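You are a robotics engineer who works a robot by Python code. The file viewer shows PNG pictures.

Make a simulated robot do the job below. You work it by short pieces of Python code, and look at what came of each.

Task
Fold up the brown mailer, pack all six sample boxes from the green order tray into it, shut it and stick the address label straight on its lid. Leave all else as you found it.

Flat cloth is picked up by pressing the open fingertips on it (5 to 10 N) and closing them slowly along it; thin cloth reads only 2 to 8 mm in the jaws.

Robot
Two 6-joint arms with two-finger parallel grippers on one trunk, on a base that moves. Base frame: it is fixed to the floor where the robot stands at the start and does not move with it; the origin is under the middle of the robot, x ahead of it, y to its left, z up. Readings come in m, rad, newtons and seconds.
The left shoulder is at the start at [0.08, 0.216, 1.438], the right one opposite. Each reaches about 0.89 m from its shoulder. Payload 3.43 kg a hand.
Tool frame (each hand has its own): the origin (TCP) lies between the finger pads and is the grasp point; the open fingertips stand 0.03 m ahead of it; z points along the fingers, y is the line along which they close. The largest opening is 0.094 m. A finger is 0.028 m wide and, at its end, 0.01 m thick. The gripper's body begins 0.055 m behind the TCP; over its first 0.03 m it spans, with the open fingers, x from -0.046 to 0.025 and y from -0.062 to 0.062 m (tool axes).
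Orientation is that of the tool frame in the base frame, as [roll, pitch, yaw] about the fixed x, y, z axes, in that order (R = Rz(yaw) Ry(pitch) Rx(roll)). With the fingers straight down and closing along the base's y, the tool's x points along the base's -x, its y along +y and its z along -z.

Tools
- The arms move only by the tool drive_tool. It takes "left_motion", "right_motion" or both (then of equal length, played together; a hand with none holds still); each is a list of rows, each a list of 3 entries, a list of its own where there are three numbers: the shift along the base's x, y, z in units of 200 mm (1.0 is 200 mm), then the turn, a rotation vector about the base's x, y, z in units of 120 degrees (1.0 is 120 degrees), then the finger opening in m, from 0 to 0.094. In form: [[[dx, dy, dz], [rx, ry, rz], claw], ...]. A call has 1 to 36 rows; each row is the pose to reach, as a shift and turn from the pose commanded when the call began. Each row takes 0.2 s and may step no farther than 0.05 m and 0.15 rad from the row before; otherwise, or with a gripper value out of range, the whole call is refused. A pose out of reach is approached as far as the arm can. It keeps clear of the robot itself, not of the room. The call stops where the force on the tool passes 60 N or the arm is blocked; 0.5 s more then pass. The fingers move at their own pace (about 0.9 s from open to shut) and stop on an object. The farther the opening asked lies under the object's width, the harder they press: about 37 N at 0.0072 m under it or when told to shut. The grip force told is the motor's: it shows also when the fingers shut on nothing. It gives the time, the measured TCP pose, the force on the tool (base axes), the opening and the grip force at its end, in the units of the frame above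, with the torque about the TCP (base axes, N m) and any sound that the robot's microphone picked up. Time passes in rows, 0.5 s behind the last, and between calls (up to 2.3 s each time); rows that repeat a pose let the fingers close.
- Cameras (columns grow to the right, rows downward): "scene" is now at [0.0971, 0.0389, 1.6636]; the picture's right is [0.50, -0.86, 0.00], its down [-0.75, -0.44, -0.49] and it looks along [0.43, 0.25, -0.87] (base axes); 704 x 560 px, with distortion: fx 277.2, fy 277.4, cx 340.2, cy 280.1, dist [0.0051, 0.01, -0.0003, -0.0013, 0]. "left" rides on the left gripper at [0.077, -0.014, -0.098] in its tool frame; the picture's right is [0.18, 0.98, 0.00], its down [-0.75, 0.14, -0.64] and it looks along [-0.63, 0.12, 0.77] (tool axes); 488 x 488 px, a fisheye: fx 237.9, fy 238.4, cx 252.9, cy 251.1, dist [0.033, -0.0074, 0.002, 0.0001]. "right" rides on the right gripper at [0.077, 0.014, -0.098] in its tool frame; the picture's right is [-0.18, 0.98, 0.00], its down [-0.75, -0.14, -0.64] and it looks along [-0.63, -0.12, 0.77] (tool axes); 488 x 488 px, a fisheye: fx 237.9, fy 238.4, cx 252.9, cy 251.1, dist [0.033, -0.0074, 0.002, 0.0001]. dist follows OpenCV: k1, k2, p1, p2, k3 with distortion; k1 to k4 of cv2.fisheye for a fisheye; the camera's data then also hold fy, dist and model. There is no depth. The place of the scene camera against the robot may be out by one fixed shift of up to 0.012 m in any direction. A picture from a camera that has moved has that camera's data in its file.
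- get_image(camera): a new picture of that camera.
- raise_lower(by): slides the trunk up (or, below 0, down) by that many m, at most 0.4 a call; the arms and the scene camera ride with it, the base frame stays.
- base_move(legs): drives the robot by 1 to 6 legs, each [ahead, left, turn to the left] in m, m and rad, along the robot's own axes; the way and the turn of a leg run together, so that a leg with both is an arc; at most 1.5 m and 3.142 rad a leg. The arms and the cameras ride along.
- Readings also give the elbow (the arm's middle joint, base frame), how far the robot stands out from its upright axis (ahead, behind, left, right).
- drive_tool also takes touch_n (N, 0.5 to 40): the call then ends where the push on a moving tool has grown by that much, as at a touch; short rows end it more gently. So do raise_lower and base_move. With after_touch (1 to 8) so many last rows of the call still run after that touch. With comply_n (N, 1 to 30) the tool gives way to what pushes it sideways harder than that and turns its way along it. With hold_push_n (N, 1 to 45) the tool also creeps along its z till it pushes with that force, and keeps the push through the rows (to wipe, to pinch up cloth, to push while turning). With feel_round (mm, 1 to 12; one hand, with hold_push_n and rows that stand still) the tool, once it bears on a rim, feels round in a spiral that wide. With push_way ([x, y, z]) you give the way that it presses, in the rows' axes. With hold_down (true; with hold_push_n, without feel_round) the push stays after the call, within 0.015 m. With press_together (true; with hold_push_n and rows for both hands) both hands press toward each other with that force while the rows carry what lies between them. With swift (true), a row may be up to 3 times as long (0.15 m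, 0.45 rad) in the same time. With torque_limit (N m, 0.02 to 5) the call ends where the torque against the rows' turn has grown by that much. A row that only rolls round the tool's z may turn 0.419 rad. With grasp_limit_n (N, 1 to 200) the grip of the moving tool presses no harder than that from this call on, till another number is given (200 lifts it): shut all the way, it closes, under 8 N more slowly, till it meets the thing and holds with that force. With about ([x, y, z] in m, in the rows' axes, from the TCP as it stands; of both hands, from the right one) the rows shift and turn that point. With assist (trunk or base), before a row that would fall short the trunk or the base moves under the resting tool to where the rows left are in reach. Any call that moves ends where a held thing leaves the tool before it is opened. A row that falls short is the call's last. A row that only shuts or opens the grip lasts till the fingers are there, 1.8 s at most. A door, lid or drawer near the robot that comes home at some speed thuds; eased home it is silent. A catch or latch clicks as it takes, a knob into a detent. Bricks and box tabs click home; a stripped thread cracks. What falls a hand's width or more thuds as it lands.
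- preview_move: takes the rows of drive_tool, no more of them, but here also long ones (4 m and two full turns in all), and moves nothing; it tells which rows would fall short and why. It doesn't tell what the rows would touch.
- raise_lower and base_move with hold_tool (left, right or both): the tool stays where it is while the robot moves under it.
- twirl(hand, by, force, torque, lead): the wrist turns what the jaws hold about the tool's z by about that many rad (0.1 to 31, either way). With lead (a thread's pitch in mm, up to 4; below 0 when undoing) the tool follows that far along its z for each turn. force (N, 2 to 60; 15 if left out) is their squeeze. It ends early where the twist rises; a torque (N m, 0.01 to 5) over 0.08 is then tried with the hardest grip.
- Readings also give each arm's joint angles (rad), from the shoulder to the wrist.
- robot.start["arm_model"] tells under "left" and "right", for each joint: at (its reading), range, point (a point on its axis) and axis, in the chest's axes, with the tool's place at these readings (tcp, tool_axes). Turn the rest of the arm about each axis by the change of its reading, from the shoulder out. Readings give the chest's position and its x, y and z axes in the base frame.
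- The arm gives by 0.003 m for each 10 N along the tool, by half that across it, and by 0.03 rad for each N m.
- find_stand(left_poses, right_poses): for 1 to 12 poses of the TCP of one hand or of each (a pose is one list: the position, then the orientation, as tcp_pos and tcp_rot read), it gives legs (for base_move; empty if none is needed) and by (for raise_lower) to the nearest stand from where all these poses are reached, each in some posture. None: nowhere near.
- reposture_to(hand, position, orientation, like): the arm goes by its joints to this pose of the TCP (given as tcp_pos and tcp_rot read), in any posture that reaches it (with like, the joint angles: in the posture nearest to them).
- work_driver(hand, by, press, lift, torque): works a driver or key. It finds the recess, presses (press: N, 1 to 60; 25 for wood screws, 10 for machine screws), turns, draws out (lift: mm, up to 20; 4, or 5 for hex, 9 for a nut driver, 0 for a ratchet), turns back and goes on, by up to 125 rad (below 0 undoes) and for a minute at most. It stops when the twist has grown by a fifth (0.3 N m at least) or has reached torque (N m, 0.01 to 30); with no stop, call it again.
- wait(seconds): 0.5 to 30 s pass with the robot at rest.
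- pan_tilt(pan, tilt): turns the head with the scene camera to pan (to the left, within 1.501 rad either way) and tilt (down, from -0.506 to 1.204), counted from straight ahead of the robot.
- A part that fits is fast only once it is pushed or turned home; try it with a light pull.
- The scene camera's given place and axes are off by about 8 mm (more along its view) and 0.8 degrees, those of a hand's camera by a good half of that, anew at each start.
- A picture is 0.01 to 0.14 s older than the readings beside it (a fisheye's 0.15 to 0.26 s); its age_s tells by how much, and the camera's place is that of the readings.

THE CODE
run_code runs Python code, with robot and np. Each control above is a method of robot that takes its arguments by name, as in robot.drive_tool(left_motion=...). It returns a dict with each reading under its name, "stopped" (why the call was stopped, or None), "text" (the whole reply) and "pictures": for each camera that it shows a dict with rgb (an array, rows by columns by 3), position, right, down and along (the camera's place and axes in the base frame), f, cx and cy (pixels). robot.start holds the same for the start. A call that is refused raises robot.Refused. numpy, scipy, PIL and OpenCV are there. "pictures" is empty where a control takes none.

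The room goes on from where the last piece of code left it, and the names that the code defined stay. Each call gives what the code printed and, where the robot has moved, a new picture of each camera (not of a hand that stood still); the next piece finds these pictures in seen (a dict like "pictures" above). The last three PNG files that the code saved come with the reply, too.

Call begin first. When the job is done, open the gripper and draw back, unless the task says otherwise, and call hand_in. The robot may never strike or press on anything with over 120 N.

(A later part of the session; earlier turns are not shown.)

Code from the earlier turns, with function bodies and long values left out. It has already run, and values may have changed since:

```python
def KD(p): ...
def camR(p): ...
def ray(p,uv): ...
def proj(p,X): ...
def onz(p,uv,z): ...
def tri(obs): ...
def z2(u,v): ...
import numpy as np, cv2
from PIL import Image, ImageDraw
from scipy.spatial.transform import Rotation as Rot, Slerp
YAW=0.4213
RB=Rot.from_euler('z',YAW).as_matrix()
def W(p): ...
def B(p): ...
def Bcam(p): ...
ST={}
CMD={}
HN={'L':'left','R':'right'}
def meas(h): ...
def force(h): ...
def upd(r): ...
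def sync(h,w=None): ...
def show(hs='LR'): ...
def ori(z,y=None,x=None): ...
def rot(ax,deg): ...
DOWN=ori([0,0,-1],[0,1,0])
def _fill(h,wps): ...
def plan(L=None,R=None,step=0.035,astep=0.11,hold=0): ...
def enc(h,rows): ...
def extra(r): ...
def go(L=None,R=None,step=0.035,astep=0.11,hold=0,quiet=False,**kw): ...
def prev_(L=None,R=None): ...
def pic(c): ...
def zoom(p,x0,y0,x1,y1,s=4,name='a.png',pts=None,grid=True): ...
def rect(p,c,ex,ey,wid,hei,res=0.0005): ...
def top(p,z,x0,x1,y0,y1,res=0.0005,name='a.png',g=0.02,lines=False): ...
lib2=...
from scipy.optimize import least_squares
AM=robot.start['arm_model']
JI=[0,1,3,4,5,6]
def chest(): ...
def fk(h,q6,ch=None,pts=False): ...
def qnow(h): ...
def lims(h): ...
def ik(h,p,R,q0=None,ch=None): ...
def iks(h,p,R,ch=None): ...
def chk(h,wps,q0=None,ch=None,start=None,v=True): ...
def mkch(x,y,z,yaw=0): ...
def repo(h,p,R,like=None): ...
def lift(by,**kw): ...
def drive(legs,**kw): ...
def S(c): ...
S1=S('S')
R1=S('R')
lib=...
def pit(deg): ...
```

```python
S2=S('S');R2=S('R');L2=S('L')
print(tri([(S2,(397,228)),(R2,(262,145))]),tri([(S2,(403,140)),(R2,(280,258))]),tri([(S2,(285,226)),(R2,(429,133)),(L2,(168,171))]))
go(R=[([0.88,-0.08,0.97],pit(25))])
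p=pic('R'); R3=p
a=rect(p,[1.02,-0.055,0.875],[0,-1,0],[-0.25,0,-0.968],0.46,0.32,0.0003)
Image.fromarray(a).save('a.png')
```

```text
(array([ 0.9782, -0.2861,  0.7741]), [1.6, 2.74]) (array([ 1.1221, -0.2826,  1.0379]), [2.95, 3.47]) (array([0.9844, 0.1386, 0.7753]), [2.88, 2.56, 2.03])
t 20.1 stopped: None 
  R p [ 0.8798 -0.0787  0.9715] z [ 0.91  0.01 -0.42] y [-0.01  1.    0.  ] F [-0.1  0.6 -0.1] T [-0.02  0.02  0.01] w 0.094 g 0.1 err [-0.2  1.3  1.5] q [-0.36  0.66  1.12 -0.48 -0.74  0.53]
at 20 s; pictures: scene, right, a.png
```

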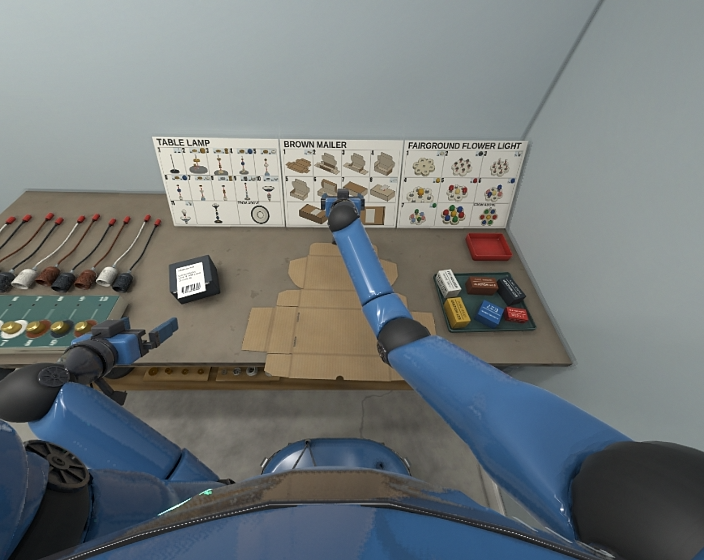

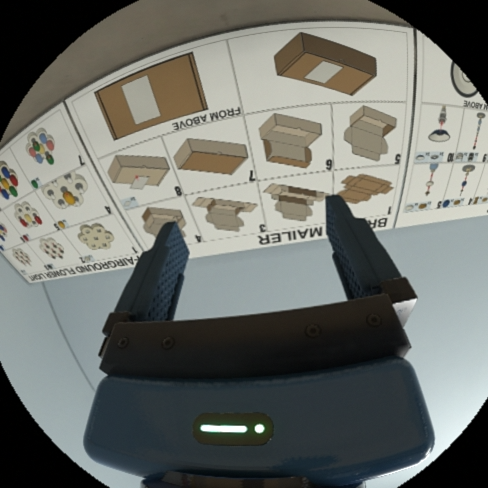

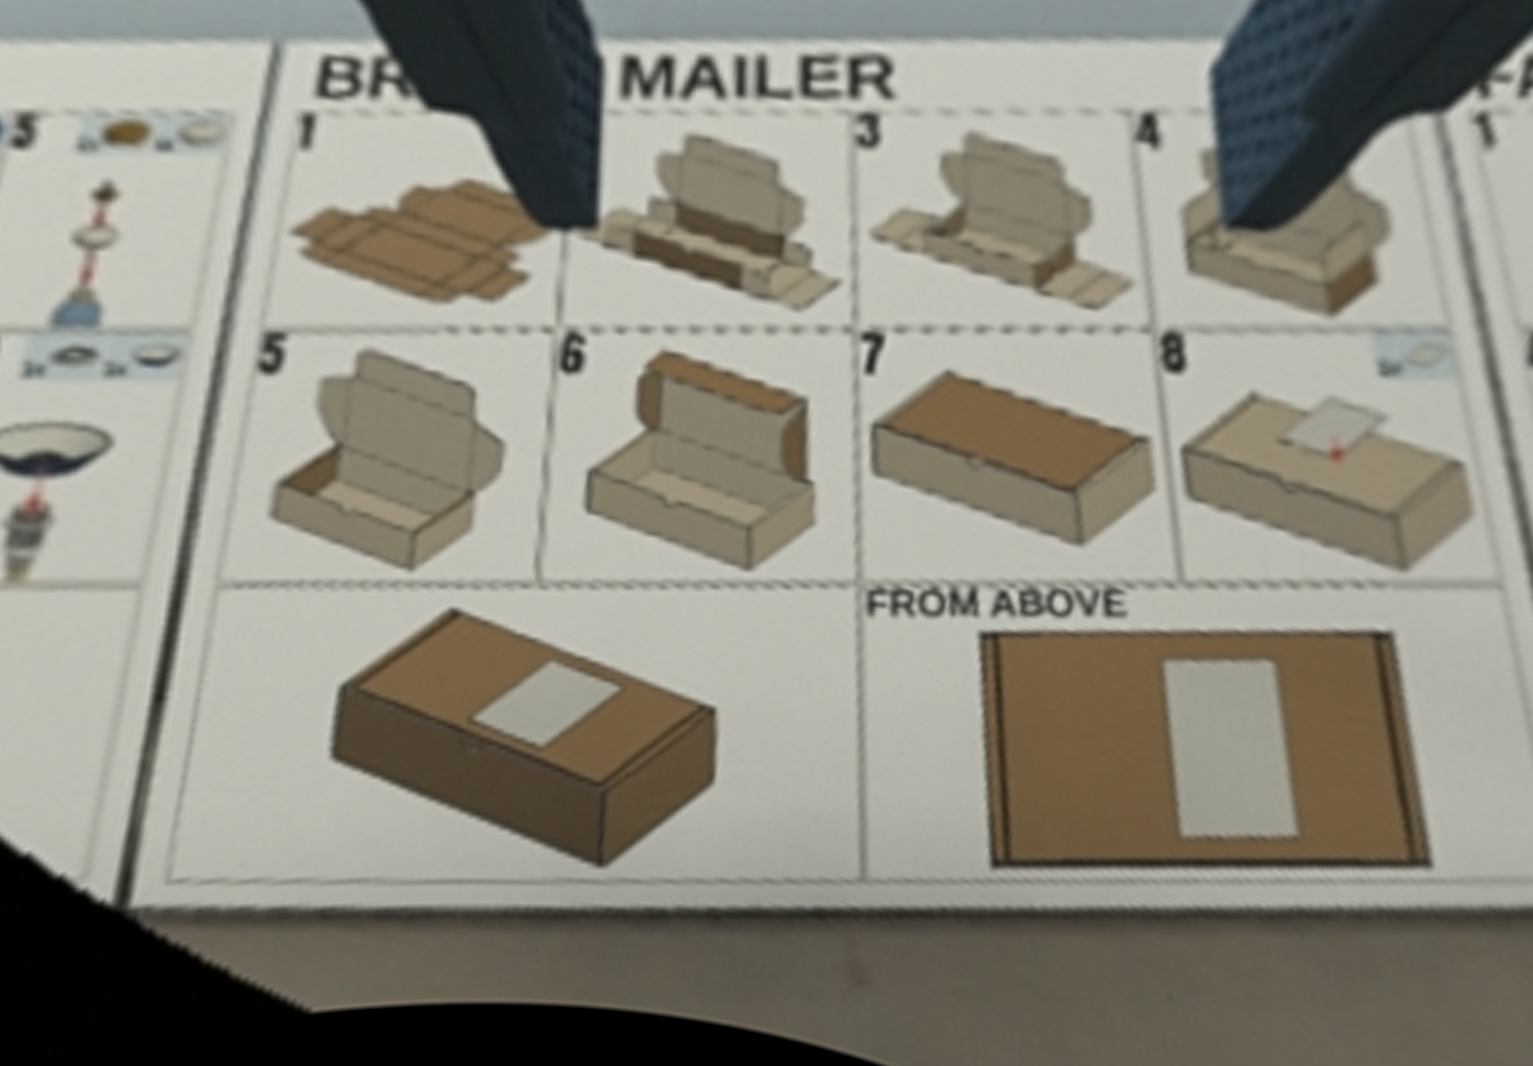

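```python
go(R=[([0.66,-0.2,0.94],pit(45))],L=[([0.55,0.25,0.94],pit(45))],quiet=True)
lift(0.13)
CAL=[]
def calpic(h):
    upd(robot.wait(seconds=0.5)); p=pic(h); p['tool']=meas(h); p['h']=h; CAL.append(p); return p
posesR=[([0.60,-0.20,0.90],DOWN),([0.58,-0.14,0.88],rot('z',70)@DOWN),([0.60,-0.20,0.86],rot('z',-70)@DOWN),([0.62,-0.10,0.86],pit(60)),([0.55,-0.12,0.84],rot('z',40)@rot('x',25)@DOWN)]
posesL=[([0.60,0.07,0.90],DOWN),([0.58,0.01,0.88],rot('z',-70)@DOWN),([0.60,0.07,0.86],rot('z',70)@DOWN),([0.62,-0.03,0.86],pit(60)),([0.55,-0.01,0.84],rot('z',-40)@rot('x',-25)@DOWN)]
chk('R',posesR);chk('L',posesL)
```

```text
[] chest [ 0.0796 -0.0661  1.4175]
t 24.9 stopped: None 
  L p [0.549  0.252  1.0692] z [ 0.71  0.   -0.71] y [-0.  1.  0.] F [-0.7 -0.3  0.2] T [-0.01 -0.02 -0.02] w 0.0941 g 0.0 err [0. 0. 0.] q [ 0.39 -0.13  2.35  0.27 -1.47 -0.31]
  R p [ 0.6607 -0.1981  1.0696] z [ 0.71 -0.   -0.71] y [-0.  1. -0.] F [-0.5  0.1 -0.5] T [ 0.03 -0.    0.01] w 0.094 g 0.1 err [0. 0. 0.] q [-0.22  0.13  2.05 -0.16 -1.41  0.18]
R maxerr 0.0000 at 24 / 38 qmin [-0.47  0.12  1.21 -0.25 -1.77 -0.9 ] qmax [-0.18  0.3   1.99  0.39 -1.14  1.41] end [-0.21  0.3   1.21  0.39 -1.71 -0.47] elbow minz 1.062 maxdq 0.22
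L maxerr 0.0000 at 26 / 40 qmin [-0.47 -0.11  1.21 -0.25 -1.77 -0.9 ] qmax [ 0.27  0.3   2.29  0.39 -1.14  1.4 ] end [-0.21  0.3   1.21  0.39 -1.72 -0.48] elbow minz 1.053 maxdq 0.22
at 25 s; pictures: scene, right, left
```

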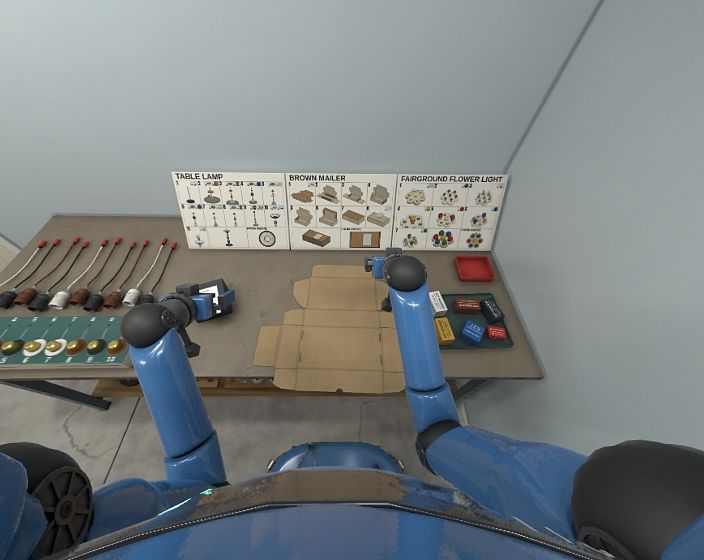

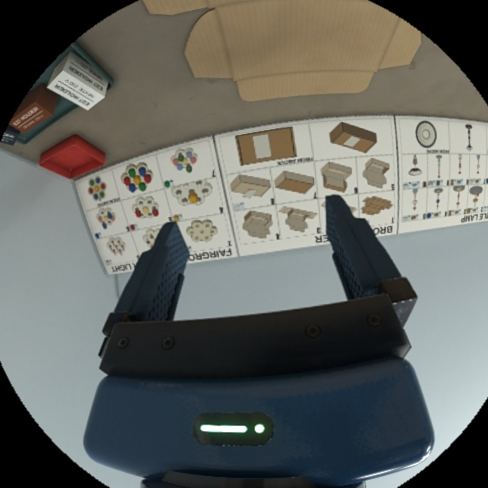

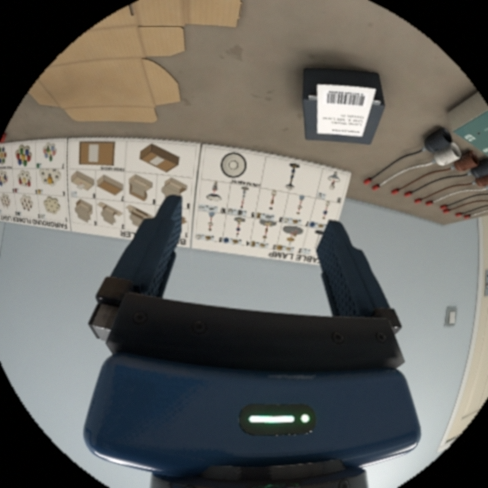

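```python
for wp in posesR:
    go(R=[wp],quiet=True); calpic('R')
go(R=[([0.55,-0.33,0.93],DOWN)],quiet=True)
for wp in posesL:
    go(L=[wp],quiet=True); calpic('L')
go(L=[([0.52,0.30,0.90],DOWN)],quiet=True)
ims=[np.array(top(p,0.753,0.40,0.80,-0.40,0.26,res=0.0013,name=None,g=0.1)) for p in CAL]
Image.fromarray(np.vstack([np.hstack([ims[i],ims[i+5]]) for i in range(5)])).save('a.png')
```

```text
at 65 s; pictures: scene, right, left, a.png
```

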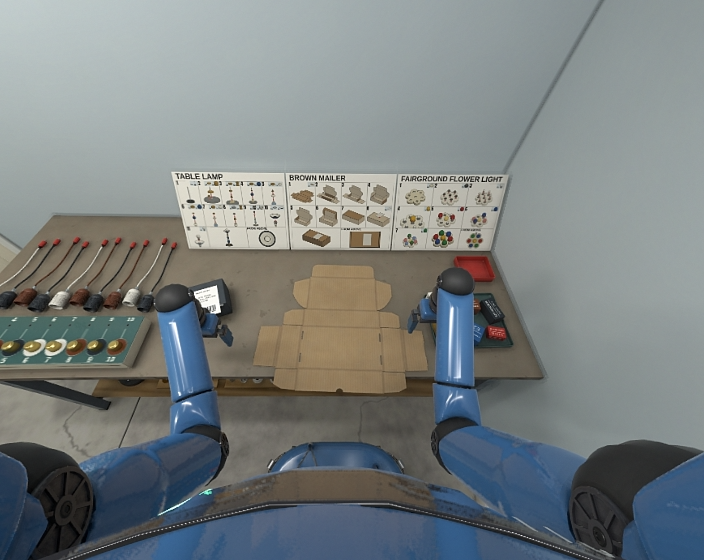

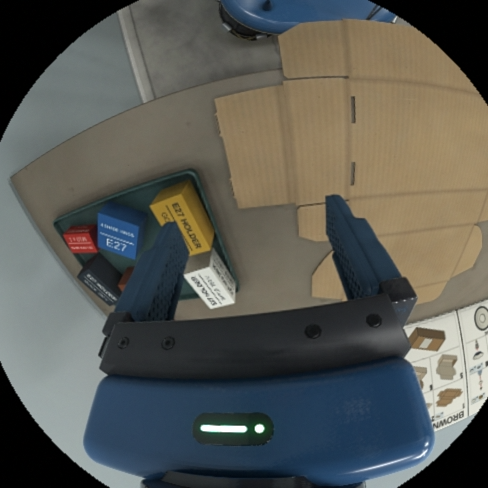

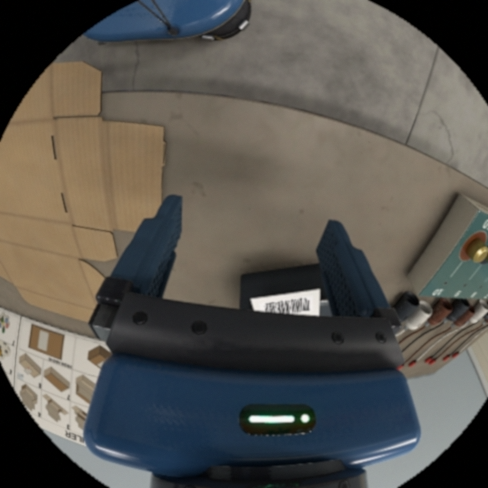

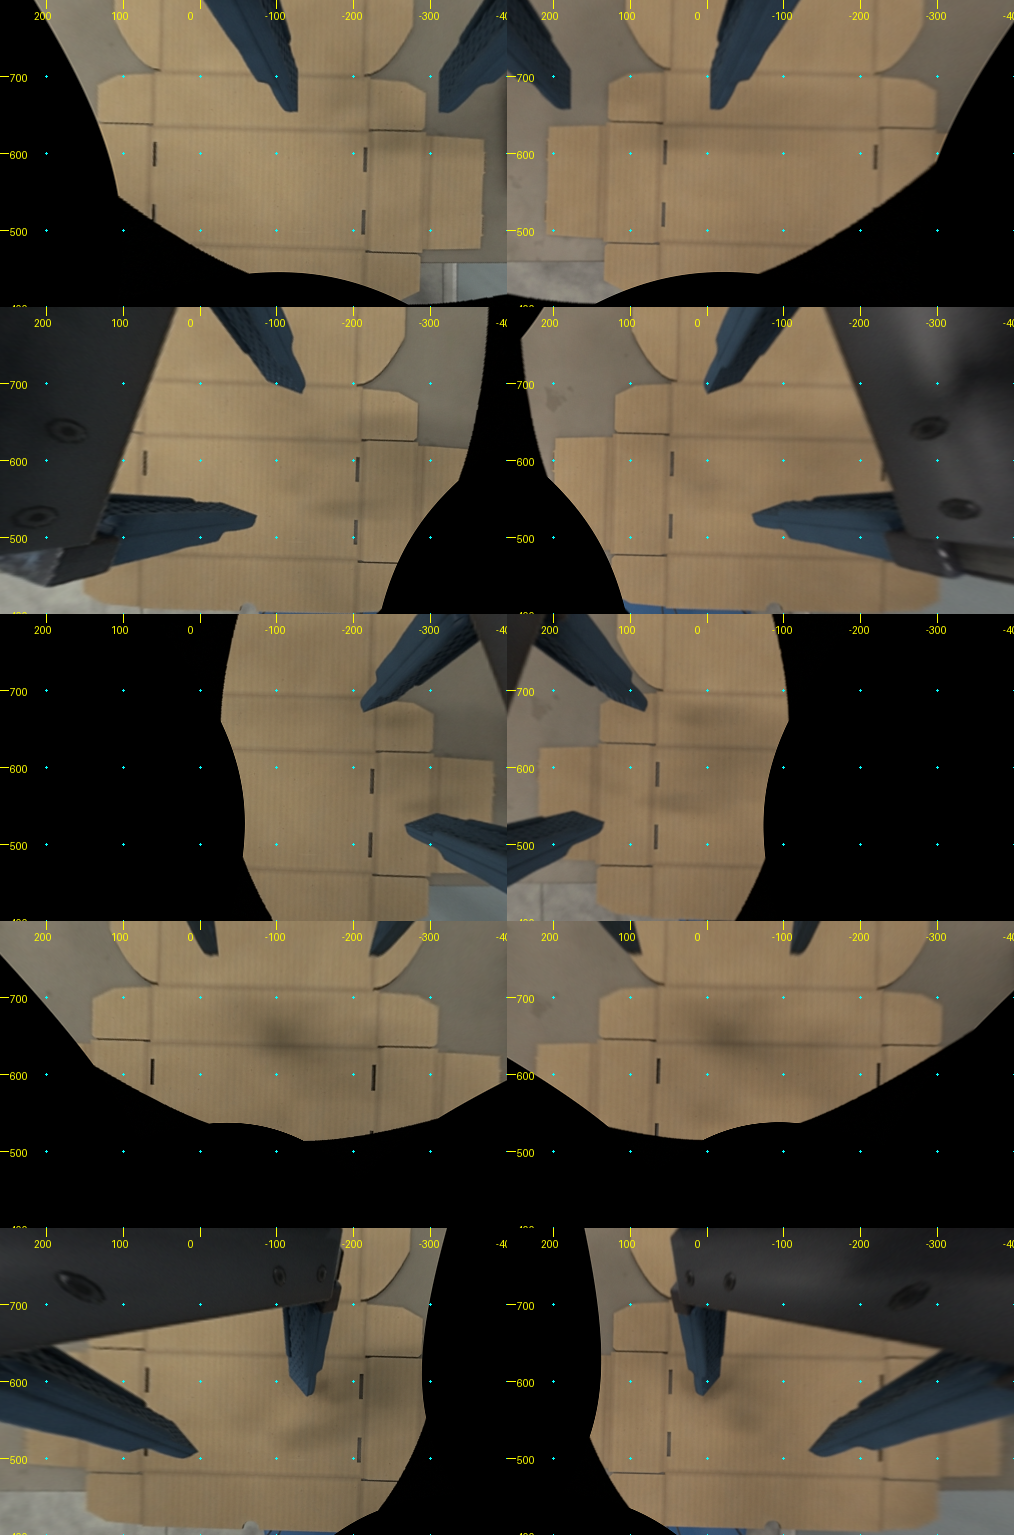

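```python
go(L=[([0.52,0.29,0.835],DOWN,0.0)],hold=3)
r=go(L=[([0.52,0.29,0.775],)],step=0.003,touch_n=3)
upd(robot.wait(seconds=0.5));show('L')
go(L=[([0.52,0.29,0.86],)])
```

```text
t 66.7 stopped: None 
  L p [0.5194 0.2884 0.8346] z [ 0.  0. -1.] y [0.01 1.   0.  ] F [-1.3 -0.6  0.3] T [ 0.01 -0.01  0.03] w 0.0001 g 28.6 err [-0.6 -1.6 -0.4] q [ 0.36  0.08  1.55 -0.   -1.63 -0.37]
  >> ["stopped in row 17 (left hand): the force on the tool changed by as much as was asked; the commanded pose now lies on the row's line, as far along as the tool got"]
t 70.6 stopped: stopped in row 17 (left hand): the force on the tool changed by as much as was asked; the commanded pose now lies on the row's line, as far along as the tool got 
  L p [0.5196 0.2899 0.7898] z [-0.  0. -1.] y [0.01 1.   0.  ] F [0.4 0.2 0.7] T [-0.01  0.04  0.01] w 0.0001 g 27.9 err [0. 0. 0.] q [ 0.36  0.1   1.38  0.   -1.48 -0.37]
t 71.1 stopped: None 
  L p [0.5191 0.2898 0.7898] z [ 0.  0. -1.] y [0.01 1.   0.  ] F [0.3 0.3 1.1] T [-0.01  0.01  0.  ] w 0.0001 g 28.6 err [-0.4 -0.   0. ] q [ 0.36  0.1   1.38  0.   -1.48 -0.37]
t 72.9 stopped: None 
  L p [0.522  0.289  0.8612] z [-0.  0. -1.] y [0.01 1.   0.  ] F [-0.6 -0.7  0.1] T [ 0.02 -0.04 -0.01] w 0.0001 g 28.4 err [ 2.  -1.   1.2] q [ 0.36  0.09  1.62 -0.   -1.7  -0.37]
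at 73 s; pictures: scene, left
```

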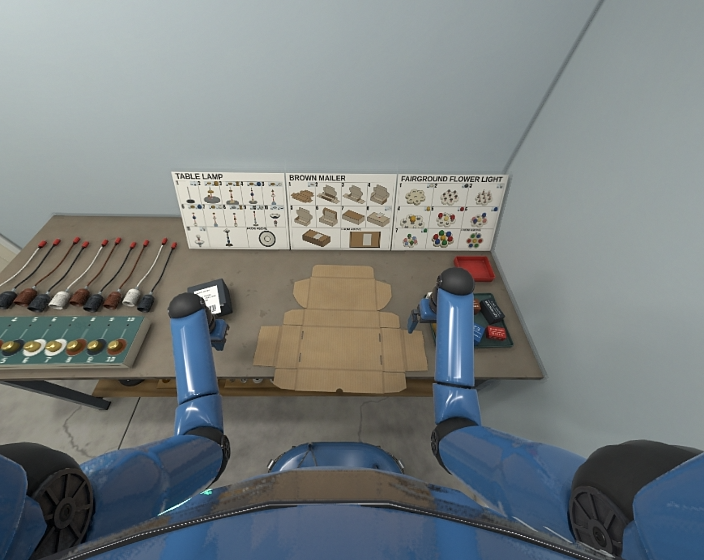

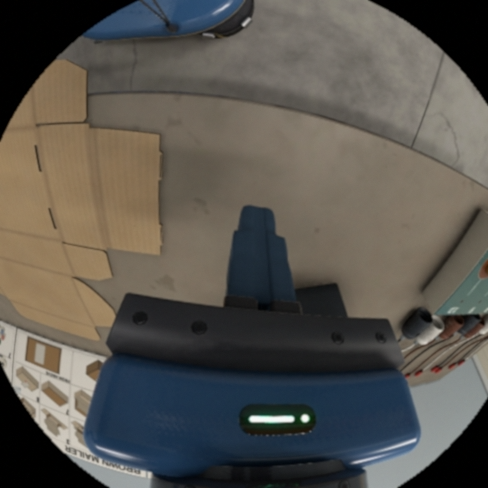

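```python
ZT=0.760; ZB=0.763
S3=S('S'); S3['h']='S'
def gray(a): return cv2.cvtColor(a,cv2.COLOR_RGB2GRAY).astype(np.float32)
def patch(p,c,w,res=0.0005): return rect(p,[c[0],c[1],ZB],[0,-1,0],[-1,0,0],w,w,res)
def okp(a):
    a=a.astype(int); return ((a[...,2]>a[...,0]+5)|(a.sum(2)<25)).mean()<0.01
feats=[(.59,-.212),(.513,-.21),(.595,.052),(.518,.053),(.626,-.218),(.626,-.285),(.472,-.216),(.472,-.283),(.634,.058),(.634,.125),(.48,.06),(.48,.128),(.698,-.212),(.703,.05),(.62,-.36),(.48,-.358),(.63,.2),(.492,.2),(.68,-.285),(.69,.122)]
OBS=[]
for i,c in enumerate(feats):
    ref=CAL[0] if c[1]<-0.07 else CAL[5]
    T=patch(ref,c,0.04)
    if not okp(T): continue
    for j,p in enumerate(CAL):
        A=patch(p,c,0.06)
        if not okp(A[12:-12,12:-12]): continue
        m=cv2.matchTemplate(gray(A),gray(T),cv2.TM_CCOEFF_NORMED);_,v,_,(u,w)=cv2.minMaxLoc(m)
        if v<0.75 or min(u,w)<1 or max(u,w)>m.shape[0]-2: continue
        du=(m[w,u-1]-m[w,u+1])/(2*(m[w,u-1]-2*m[w,u]+m[w,u+1]));dw=(m[w-1,u]-m[w+1,u])/(2*(m[w-1,u]-2*m[w,u]+m[w+1,u]))
        o=(m.shape[0]-1)/2
        X=[c[0]-(w+dw-o)*.0005,c[1]-(u+du-o)*.0005,ZB]; OBS.append((i,j,proj(p,X)[0]))
print(len(OBS),[sum(o[1]==j for o in OBS) for j in range(10)])
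def corr(p,x):
    q=dict(p);Rc=camR(p);Rn=Rc@Rot.from_rotvec(x[3:6]).as_matrix()
    q['position']=p['position']+Rc@x[:3];q['right'],q['down'],q['along']=Rn.T;return q
def res(x):
    cs=[corr(p,x[:6] if p['h']=='R' else x[6:12]) for p in CAL];F=x[13:].reshape(-1,2)
    r=[proj(cs[j],[*F[i],x[12]])[0]-uv for i,j,uv in OBS]
    return np.r_[np.ravel(r),x[:3]/.004*.5,x[3:6]/.008*.5,x[6:9]/.004*.5,x[9:12]/.008*.5,(x[12]-ZB)/.001*.5,((F-feats)/.1).ravel()]
x0=np.r_[np.zeros(12),ZB,np.ravel(feats)]
so=least_squares(res,x0,loss='soft_l1',f_scale=0.7,x_scale=0.001)
print(np.sqrt(np.mean(res(x0)[:2*len(OBS)]**2)),np.sqrt(np.mean(so.fun[:2*len(OBS)]**2)),np.median(np.abs(so.fun[:2*len(OBS)])),so.x[:13]*1000)
CC={'R':so.x[:6],'L':so.x[6:12],'S':np.zeros(6)}
a=top(corr(CAL[0],CC['R']),ZB,0.39,0.74,-0.39,-0.05,res=0.00045,name=None);b=top(corr(CAL[5],CC['L']),ZB,0.39,0.74,-0.1,0.24,res=0.00045,name=None)
Image.fromarray(np.hstack([np.array(b),np.array(a)])).save('a.png')
```

```text
85 [11, 8, 6, 9, 7, 14, 7, 8, 9, 6]
4.393509038092473 0.45407914084571316 0.2131685191902477 [ -0.2801  -5.0676  -3.4488   7.1878   3.5763   4.5893   0.0852  -5.0793  -5.8939   4.7001  -2.9589   6.1444 761.7578]
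at 73 s; pictures: a.png
```

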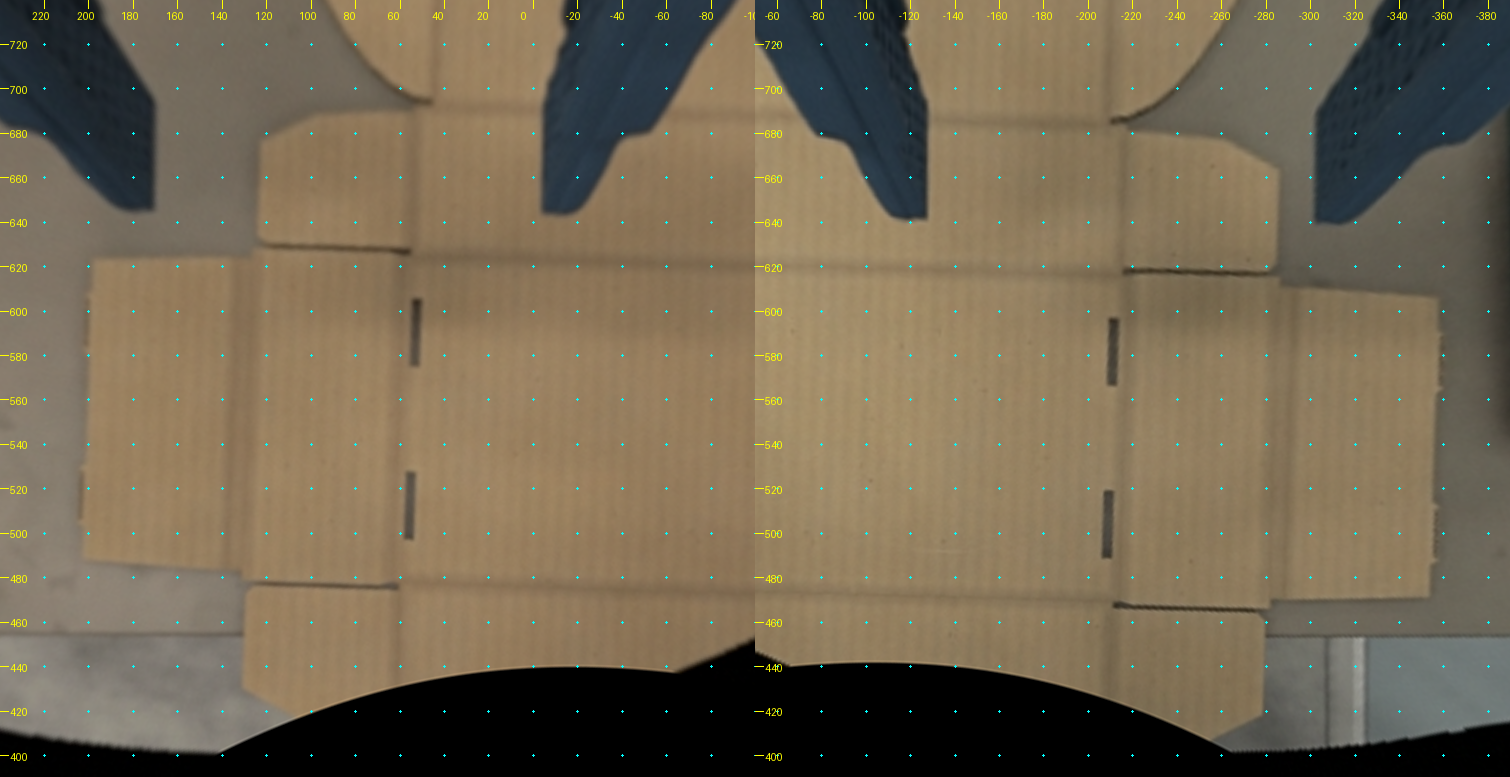

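```python
lib3=r'''
_pic0=lambda c: Bcam(robot.get_image(camera={'L':'left','R':'right','S':'scene'}[c])['pictures'][{'L':'left','R':'right','S':'scene'}[c]])
def pic(c): return corr(_pic0(c),CC[c])
def S(c): return corr(Bcam(seen[{'L':'left','R':'right','S':'scene'}[c]]),CC[c])
def BR(): return rot('z',BOX[2])
def bx(x,y,z=0): return np.array([BOX[0],BOX[1],ZT])+BR()@np.array([x,y,z],float)/1000
def xb(p): return ((np.array(p)-[BOX[0],BOX[1],ZT])@BR())*1000
def topb(p,z,x0,x1,y0,y1,res=0.5,name='a.png',g=20):
    a=rect(p,bx((x0+x1)/2,(y0+y1)/2,z),BR()@[0,-1,0],BR()@[-1,0,0],(y1-y0)/1000,(x1-x0)/1000,res/1000);im=Image.fromarray(a);d=ImageDraw.Draw(im)
    for y in np.arange(np.ceil(y0/g),y1/g)*g:
        u=(y1-y)/res; d.line([(u,0),(u,8)],fill='yellow'); d.text((u-10,10),'%d'%y,fill='yellow')
        for x in np.arange(np.ceil(x0/g),x1/g)*g:
            v=(x1-x)/res; d.point([(u,v),(u+1,v),(u-1,v),(u,v+1),(u,v-1)],fill='cyan')
    for x in np.arange(np.ceil(x0/g),x1/g)*g:
        v=(x1-x)/res; d.line([(0,v),(8,v)],fill='yellow'); d.text((10,v-5),'%d'%x,fill='yellow')
    if name: im.save(name)
    return im
def tip(p,R,w=None): return (np.array(p)-0.03*R[:,2],R,w)
'''
open('lib3.py','w').write(lib3); exec(lib3)
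BOX=[0.5473,-0.0781,-1.85]; ZB=0.7617
# head camera: match patches against hand views
cR,cL=corr(CAL[0],CC['R']),corr(CAL[5],CC['L']); O=[]
for Sx in (S3,S2):
  for c in [(.582,-.211),(.504,-.209),(.59,.0525),(.5125,.055),(.612,-.285),(.468,-.283),(.627,.125),(.48,.13),(.685,-.215),(.692,.05),(.607,-.358),(.622,.198),(.487,.202),(.472,-.354)]:
    T=patch(cR if c[1]<-.07 else cL,c,0.05,0.001)
    if not okp(T): continue
    A=patch(Sx,c,0.10,0.001)
    if not okp(A[15:-15,15:-15]): continue
    m=cv2.matchTemplate(gray(A),cv2.GaussianBlur(gray(T),(0,0),1.5),cv2.TM_CCOEFF_NORMED);_,v,_,(u,w)=cv2.minMaxLoc(m);o=(m.shape[0]-1)/2
    if v>0.8: O.append((Sx,[c[0],c[1],ZB],proj(Sx,[c[0]-(w-o)*.001,c[1]-(u-o)*.001,ZB])[0]))
f=lambda x: np.r_[np.ravel([proj(corr(p,x),X)[0]-uv for p,X,uv in O]),x[:3]/.008*.3,x[3:]/.014*.3]
so=least_squares(f,np.zeros(6),loss='soft_l1',f_scale=.5,x_scale=.001);print(len(O),so.x*1000,np.median(np.abs(so.fun[:-6])))
CC['S']=so.x
go(L=[([0.72,0.02,0.93],pit(80),0.094)],quiet=True); pl=pic('L')
go(L=[([0.52,0.20,0.90],DOWN,0.0)],quiet=True)
a=topb(pl,1.7,40,380,-220,220,res=0.45,name='a.png')
b=topb(corr(CAL[9],CC['L']),1.7,-160,100,-20,290,res=0.4,name=None);c=topb(cR,1.7,-160,100,-290,-20,res=0.4,name=None)
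Image.fromarray(np.hstack([np.array(b),np.array(c)])).save('b.png')
```

```text
17 [-0.7623  8.0348  4.4036 -0.4136 15.3244 -1.5052] 0.06643411232673202
at 78 s; pictures: scene, left, a.png, b.png
```

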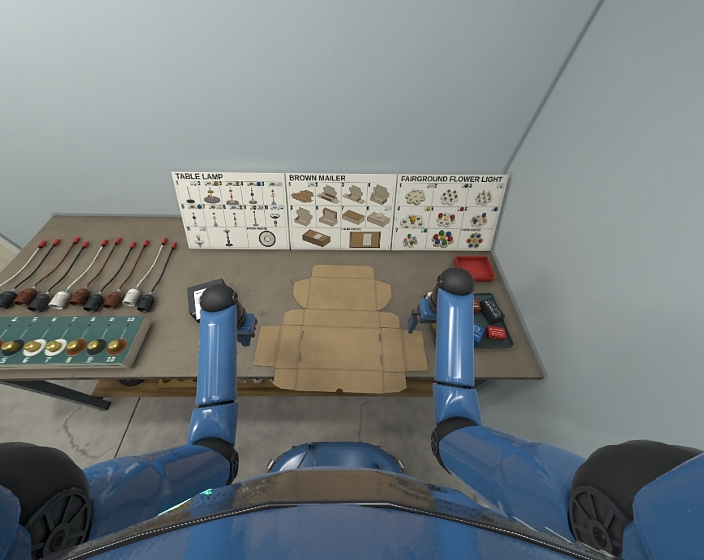

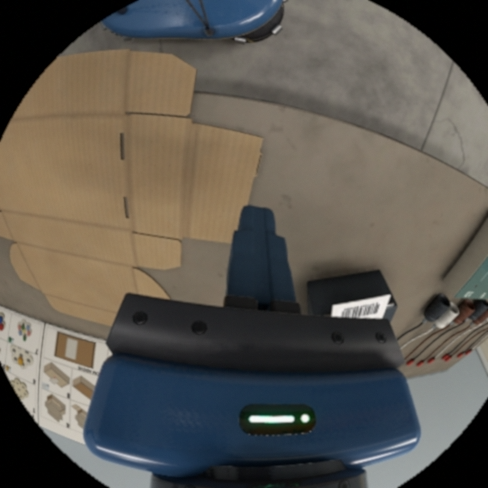

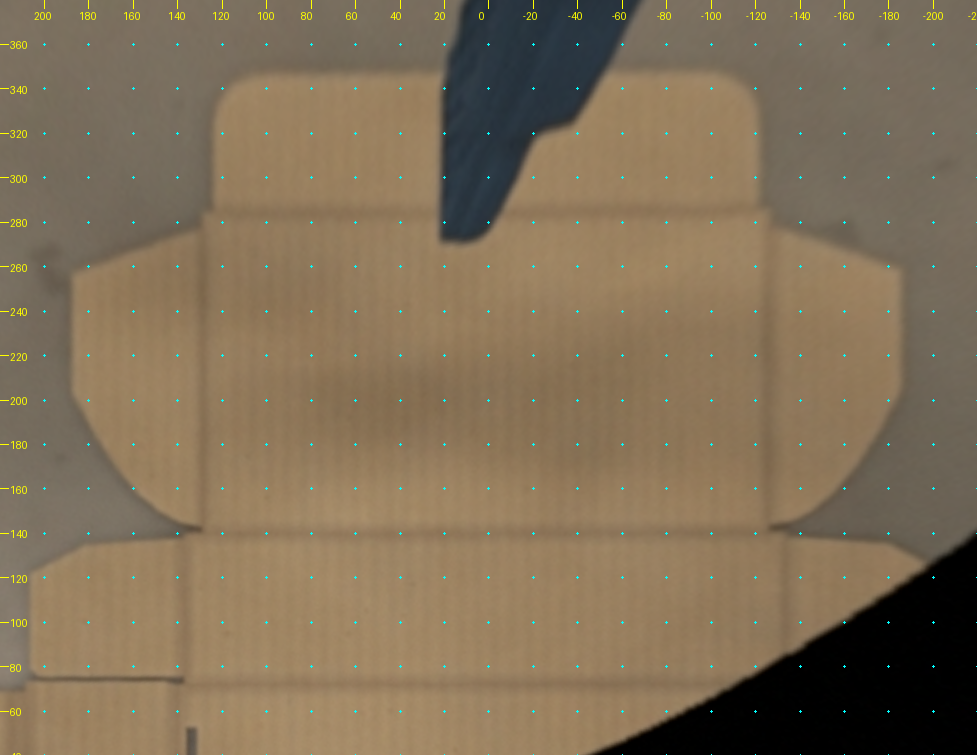

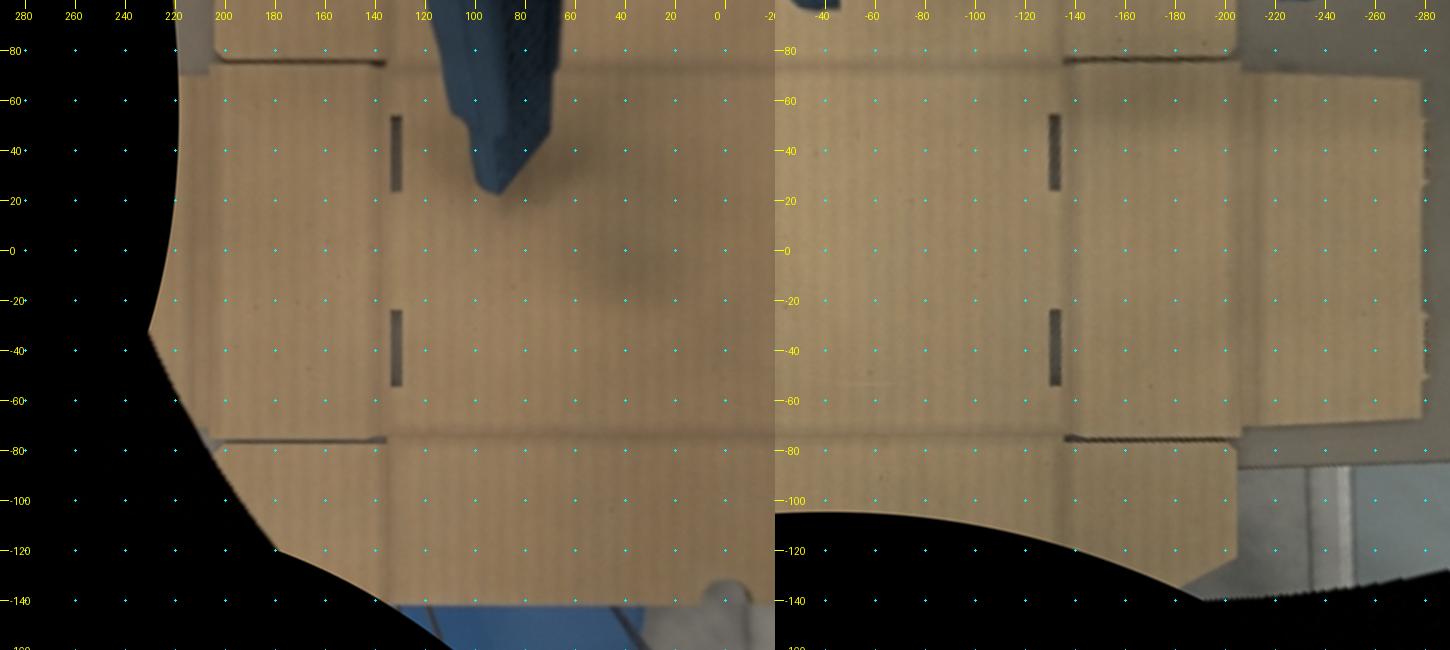

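```python
lib4=r'''
PAN={'base':(None,None,None,[(-74,-139),(-74,139),(74,139),(74,-139)]),
 'F':('base',(-74,0),(0,1,0),[(-74,-135),(-142,-135),(-142,135),(-74,135)]),
 'K':('base',(74,0),(0,-1,0),[(74,-135),(141,-135),(141,135),(74,135)]),
 'lid':('K',(141,0),(0,-1,0),[(141,-127.5),(286,-127.5),(286,127.5),(141,127.5)]),
 'T':('lid',(286,0),(0,-1,0),[(286,-123),(328,-123),(342,-117),(348,-103),(348,103),(342,117),(328,123),(286,123)])}
for n,s_ in(('l',1),('r',-1)):
    m=lambda P:[(x,y*s_) for x,y in P]; ax=(s_,0,0)
    PAN['Fe'+n]=('F',(0,135*s_),ax,m([(-77,135),(-77,205),(-123,205),(-136,181),(-139,135)]))
    PAN['Ke'+n]=('K',(0,135*s_),ax,m([(77,135),(77,205),(123,205),(136,181),(139,135)]))
    PAN['S'+n]=('base',(0,139*s_),ax,m([(-75,139),(-75,206),(75,206),(75,139)]))
    PAN['B'+n]=('S'+n,(0,206*s_),ax,m([(-71,206),(-71,213.5),(71,213.5),(71,206)]))
    PAN['I'+n]=('B'+n,(0,213.5*s_),ax,m([(-71,213.5),(-68,278.5),(68,278.5),(71,213.5)]))
    PAN['D'+n]=('lid',(0,127.5*s_),ax,m([(143,127.5),(146,142),(158,158),(180,175),(204,187),(258,187),(278,127.5)]))
ANG=globals().get('ANG',{})
def ptf(n,A):
    par,hp,ax,_=PAN[n]
    if par is None: return np.eye(3),np.array([0,0,1.0])
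    Rp,tp=ptf(par,A);Rj=rot(ax,A.get(n,0));hp=np.array([*hp,0.])
    return Rp@Rj,Rp@(hp-Rj@hp)+tp
def ppt(n,x,y,z=0,A=None):
    R,t=ptf(n,ANG if A is None else A);return R@np.array([x,y,z],float)+t
def overlay(p,A=None,box=None,s=2,name='a.png',only=None):
    A=ANG if A is None else A;H,Wd=p['rgb'].shape[:2];x0,y0,x1,y1=box or (0,0,Wd,H)
    im=zoom(p,x0,y0,x1,y1,s,None);d=ImageDraw.Draw(im)
    for n in (only or PAN):
        P=np.array([bx(*ppt(n,x,y,0,A)) for x,y in PAN[n][3]])
        for a,b in zip(P,np.roll(P,-1,0)):
            k=max(2,int(np.linalg.norm(a-b)/0.005));X=a+(b-a)*np.linspace(0,1,k)[:,None]
            ok=(X-p['position'])@p['along']>0.01
            for u,v in proj(p,X)[ok]:
                u=(u-x0+.5)*s;v=(v-y0+.5)*s;d.rectangle([u-.5,v-.5,u+.5,v+.5],fill=(255,0,0) if n[0] in'FKbS' and n[1:2]!='e' else (0,255,255))
    if name: im.save(name)
    return im
def fitang(obs,names,A=None,pose=False):
    # obs: (cam,panel,(x,y),(u,v))
    A=dict(ANG if A is None else A);B0=list(BOX)
    def f(x):
        A.update(zip(names,x))
        if pose: BOX[:]=[B0[0]+x[-3]/1000,B0[1]+x[-2]/1000,B0[2]+x[-1]]
        return np.ravel([proj(p,bx(*ppt(n,*xy,0,A)))[0]-uv for p,n,xy,uv in obs])
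    s=least_squares(f,[A.get(n,0) for n in names]+([0,0,0] if pose else []),diff_step=None);f(s.x)
    print({n:round(A[n],1) for n in names},'BOX',np.round(BOX,4),'res',s.fun.round(1));ANG.update(A)
def hs(ims,name='a.png'):
    H=max(i.size[1] for i in ims);o=Image.new('RGB',(sum(i.size[0] for i in ims),H));x=0
    for i in ims:o.paste(i,(x,0));x+=i.size[0]
    o.save(name)
'''
open('lib4.py','w').write(lib4); exec(lib4)
RR=rot('z',90)@pit(55)
chk('R',[([0.53,-0.12,0.89],RR)])
go(R=[([0.53,-0.12,0.89],RR)],L=[([0.52,0.04,0.86],DOWN,0.0)])
p=pic('R');pL,RL=meas('L')
a=Image.fromarray(rect(p,pL+[0,-0.012,0.06],[1,0,0],[0,0,-1],0.2,0.22,0.0003));d=ImageDraw.Draw(a)
for i in range(-100,101,10):
    for j in range(-110,111,10): d.rectangle([(i+100)/.3,(j+110)/.3,(i+100)/.3+1,(j+110)/.3+1],fill='red' if i==0 or j==60 else 'yellow')
a.save('a.png')
```

```text
R maxerr 0.0000 at 8 / 9 qmin [-0.11 -0.01  1.65  0.06 -1.87 -1.41] qmax [ 0.1   0.08  1.86  0.61 -1.6  -0.25] end [-0.11  0.04  1.65  0.61 -1.6  -1.41] elbow minz 1.054 maxdq 0.16
t 81.2 stopped: None 
  L p [0.5212 0.0401 0.8592] z [-0. -0. -1.] y [ 0.  1. -0.] F [-0.4 -0.5  0. ] T [0.   0.   0.03] w 0.0001 g 29.0 err [ 1.2  0.1 -0.8] q [-0.3   0.06  1.65  0.   -1.71  0.3 ]
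  R p [ 0.5276 -0.1194  0.8893] z [-0.    0.57 -0.82] y [-1. -0.  0.] F [ 0.4 -0.6  0.1] T [-0.01 -0.03  0.01] w 0.094 g 0.0 err [-2.4  0.6 -0.7] q [-0.12  0.04  1.65  0.61 -1.61 -1.4 ]
at 81 s; pictures: scene, right, left, a.png
```

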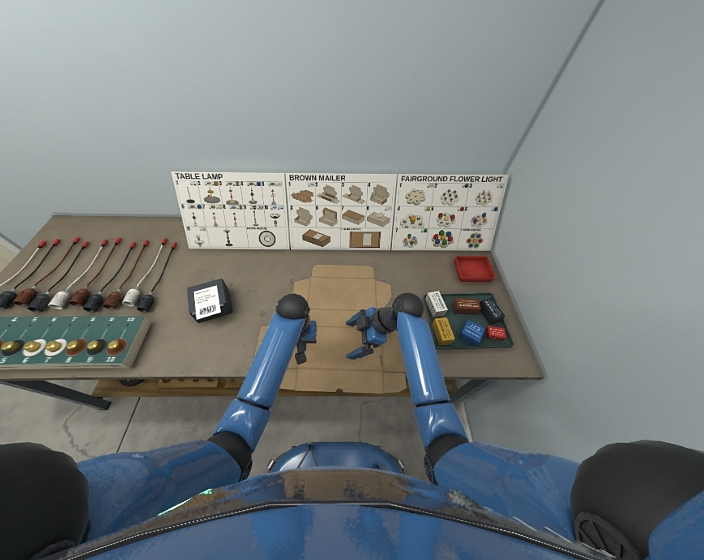

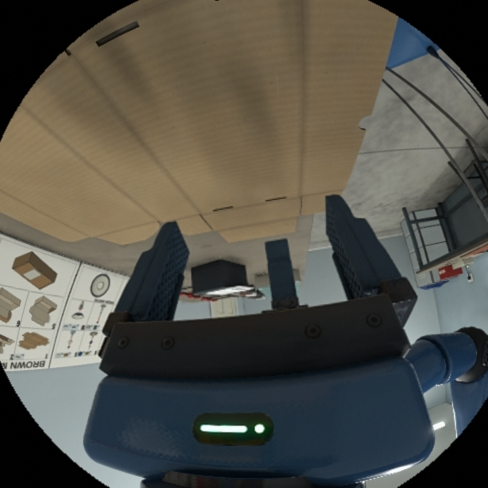

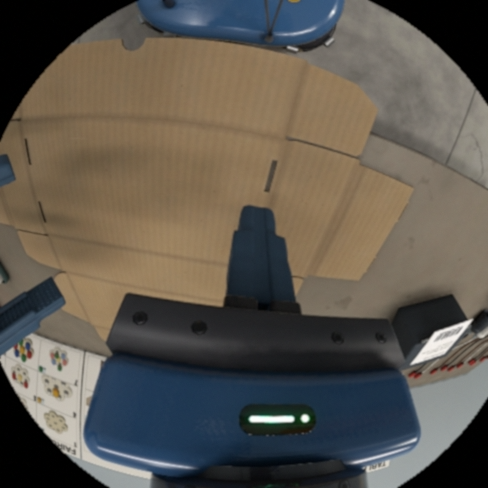

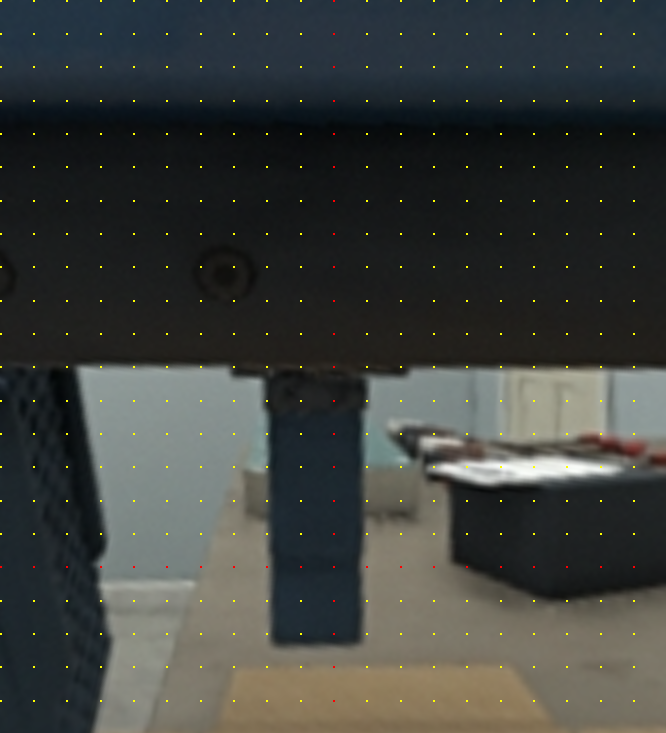

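```python
ims=[]
for p in (CAL[0],CAL[5]):
    pt,Rt=p['tool']; pts=[];pts0=[]
    X=[pt+Rt@np.array([x,y,z]) for y in(-.047,.047) for x in(-.014,.014) for z in np.arange(-.05,.031,.005)]+[pt+Rt@np.array([x,y,.03]) for y in(-.047,.047) for x in np.arange(-.014,.0141,.004)]
    q=corr(p,CC[p['h']]); print((q['position']-pt)@Rt*1000,(p['position']-pt)@Rt*1000)
    im=zoom(q,90,180,420,330,4,None,proj(q,X));d=ImageDraw.Draw(im)
    for u,v in proj(p,X): a,b=(u-90+.5)*4,(v-180+.5)*4; d.ellipse([a-1.5,b-1.5,a+1.5,b+1.5],fill='lime')
    ims.append(np.array(im))
Image.fromarray(np.vstack(ims)).save('a.png')
```

```text
[ 83.9911  14.6909 -98.2763] [ 77.9424  13.8511 -98.8783]
[ 83.3155 -14.4551 -99.8101] [ 75.7496 -13.1379 -98.5569]
at 81 s; pictures: a.png
```

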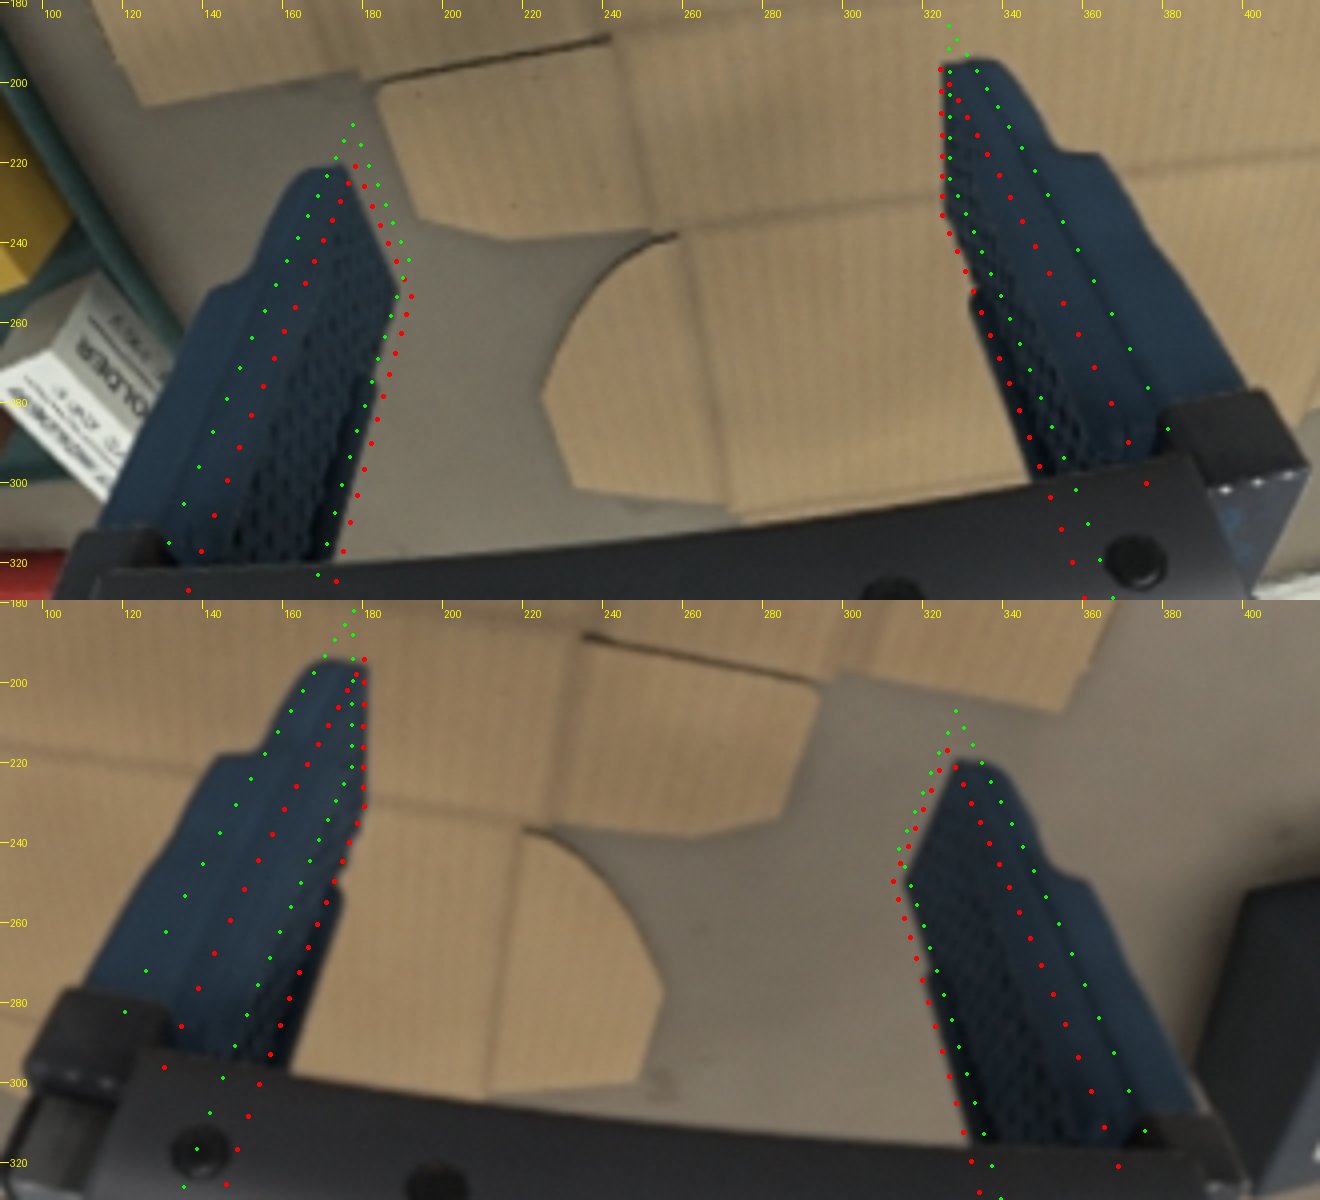

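```python
def BD(yaw=0): return BR()@rot('z',yaw)@DOWN
def BP(pitch,yaw=0): return BR()@rot('z',yaw)@pit(pitch)
def at(pb,R,off=(0,0,30),w=None):
    # tool point 'off' (mm, tool axes) at box point pb (mm)
    return (bx(*pb)-R@np.array(off,float)/1000,R,w)
def tp(h,off=(0,0,30)):
    p,R=meas(h); return xb(p+R@np.array(off)/1000).round(1)
UC=(-14,0,30)
wl=[at((-175,70,70),BP(50),UC,0),at((-175,70,-28),BP(45),UC),at((-122,70,-28),BP(45),UC)]
chk('L',wl);prev_(L=wl)
go(L=wl[:1],R=[at((30,-110,70),BD(),w=0.07)],quiet=True)
go(R=[at((30,-80,12),BD(),w=0.07)],quiet=True)
go(R=[at((30,-80,-4),BD())],step=0.003,touch_n=4)
print(tp('R'))
```

```text
L maxerr 0.0000 at 3 / 10 qmin [-1.32 -0.53  1.46 -0.92 -1.58  0.37] qmax [-0.38 -0.1   1.99 -0.05 -0.84  1.75] end [-1.03 -0.36  1.46 -0.91 -0.84  1.54] elbow minz 1.053 maxdq 0.39
left hand would fall short: row 1, 2, 3 (row 1: the arm would meet the robot's body; short by 0.015 m and 0.052 rad; another posture of the arm reaches the last pose; with assist the robot looks for a place from which the rows are in reach)
  >> ["left hand out of reach, approached as far as the arm can: row 16 (row 16: the arm would meet the robot's body; short by 0.014 m and 0.052 rad)"]
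t 84.8 stopped: None 
  L p [0.359  0.0005 0.8445] z [ 0.6  -0.02 -0.8 ] y [ 0.03  1.   -0.  ] F [ 0.  -1.2  0.1] T [-0.04 -0.01 -0.01] w 0.0001 g 28.8 err [0. 0. 0.] q [-1.09 -0.52  1.97 -0.6  -1.17  1.22]
  R p [ 0.5732 -0.1883  0.8595] z [-0.    0.01 -1.  ] y [0.04 1.   0.01] F [ 0.4 -0.4 -0.2] T [-0.01  0.02 -0.02] w 0.0699 g 0.1 err [0. 0. 0.] q [-0.21  0.18  1.49  0.   -1.68  0.26]
Traceback (most recent call last):
  File "code16", line 12, in <module>
    go(L=wl[:1],R=[at((30,-110,70),BD(),w=0.07)],quiet=True)
    ~~^^^^^^^^^^^^^^^^^^^^^^^^^^^^^^^^^^^^^^^^^^^^^^^^^^^^^^
RuntimeError: out of reach
at 85 s; pictures: scene, right, left
```

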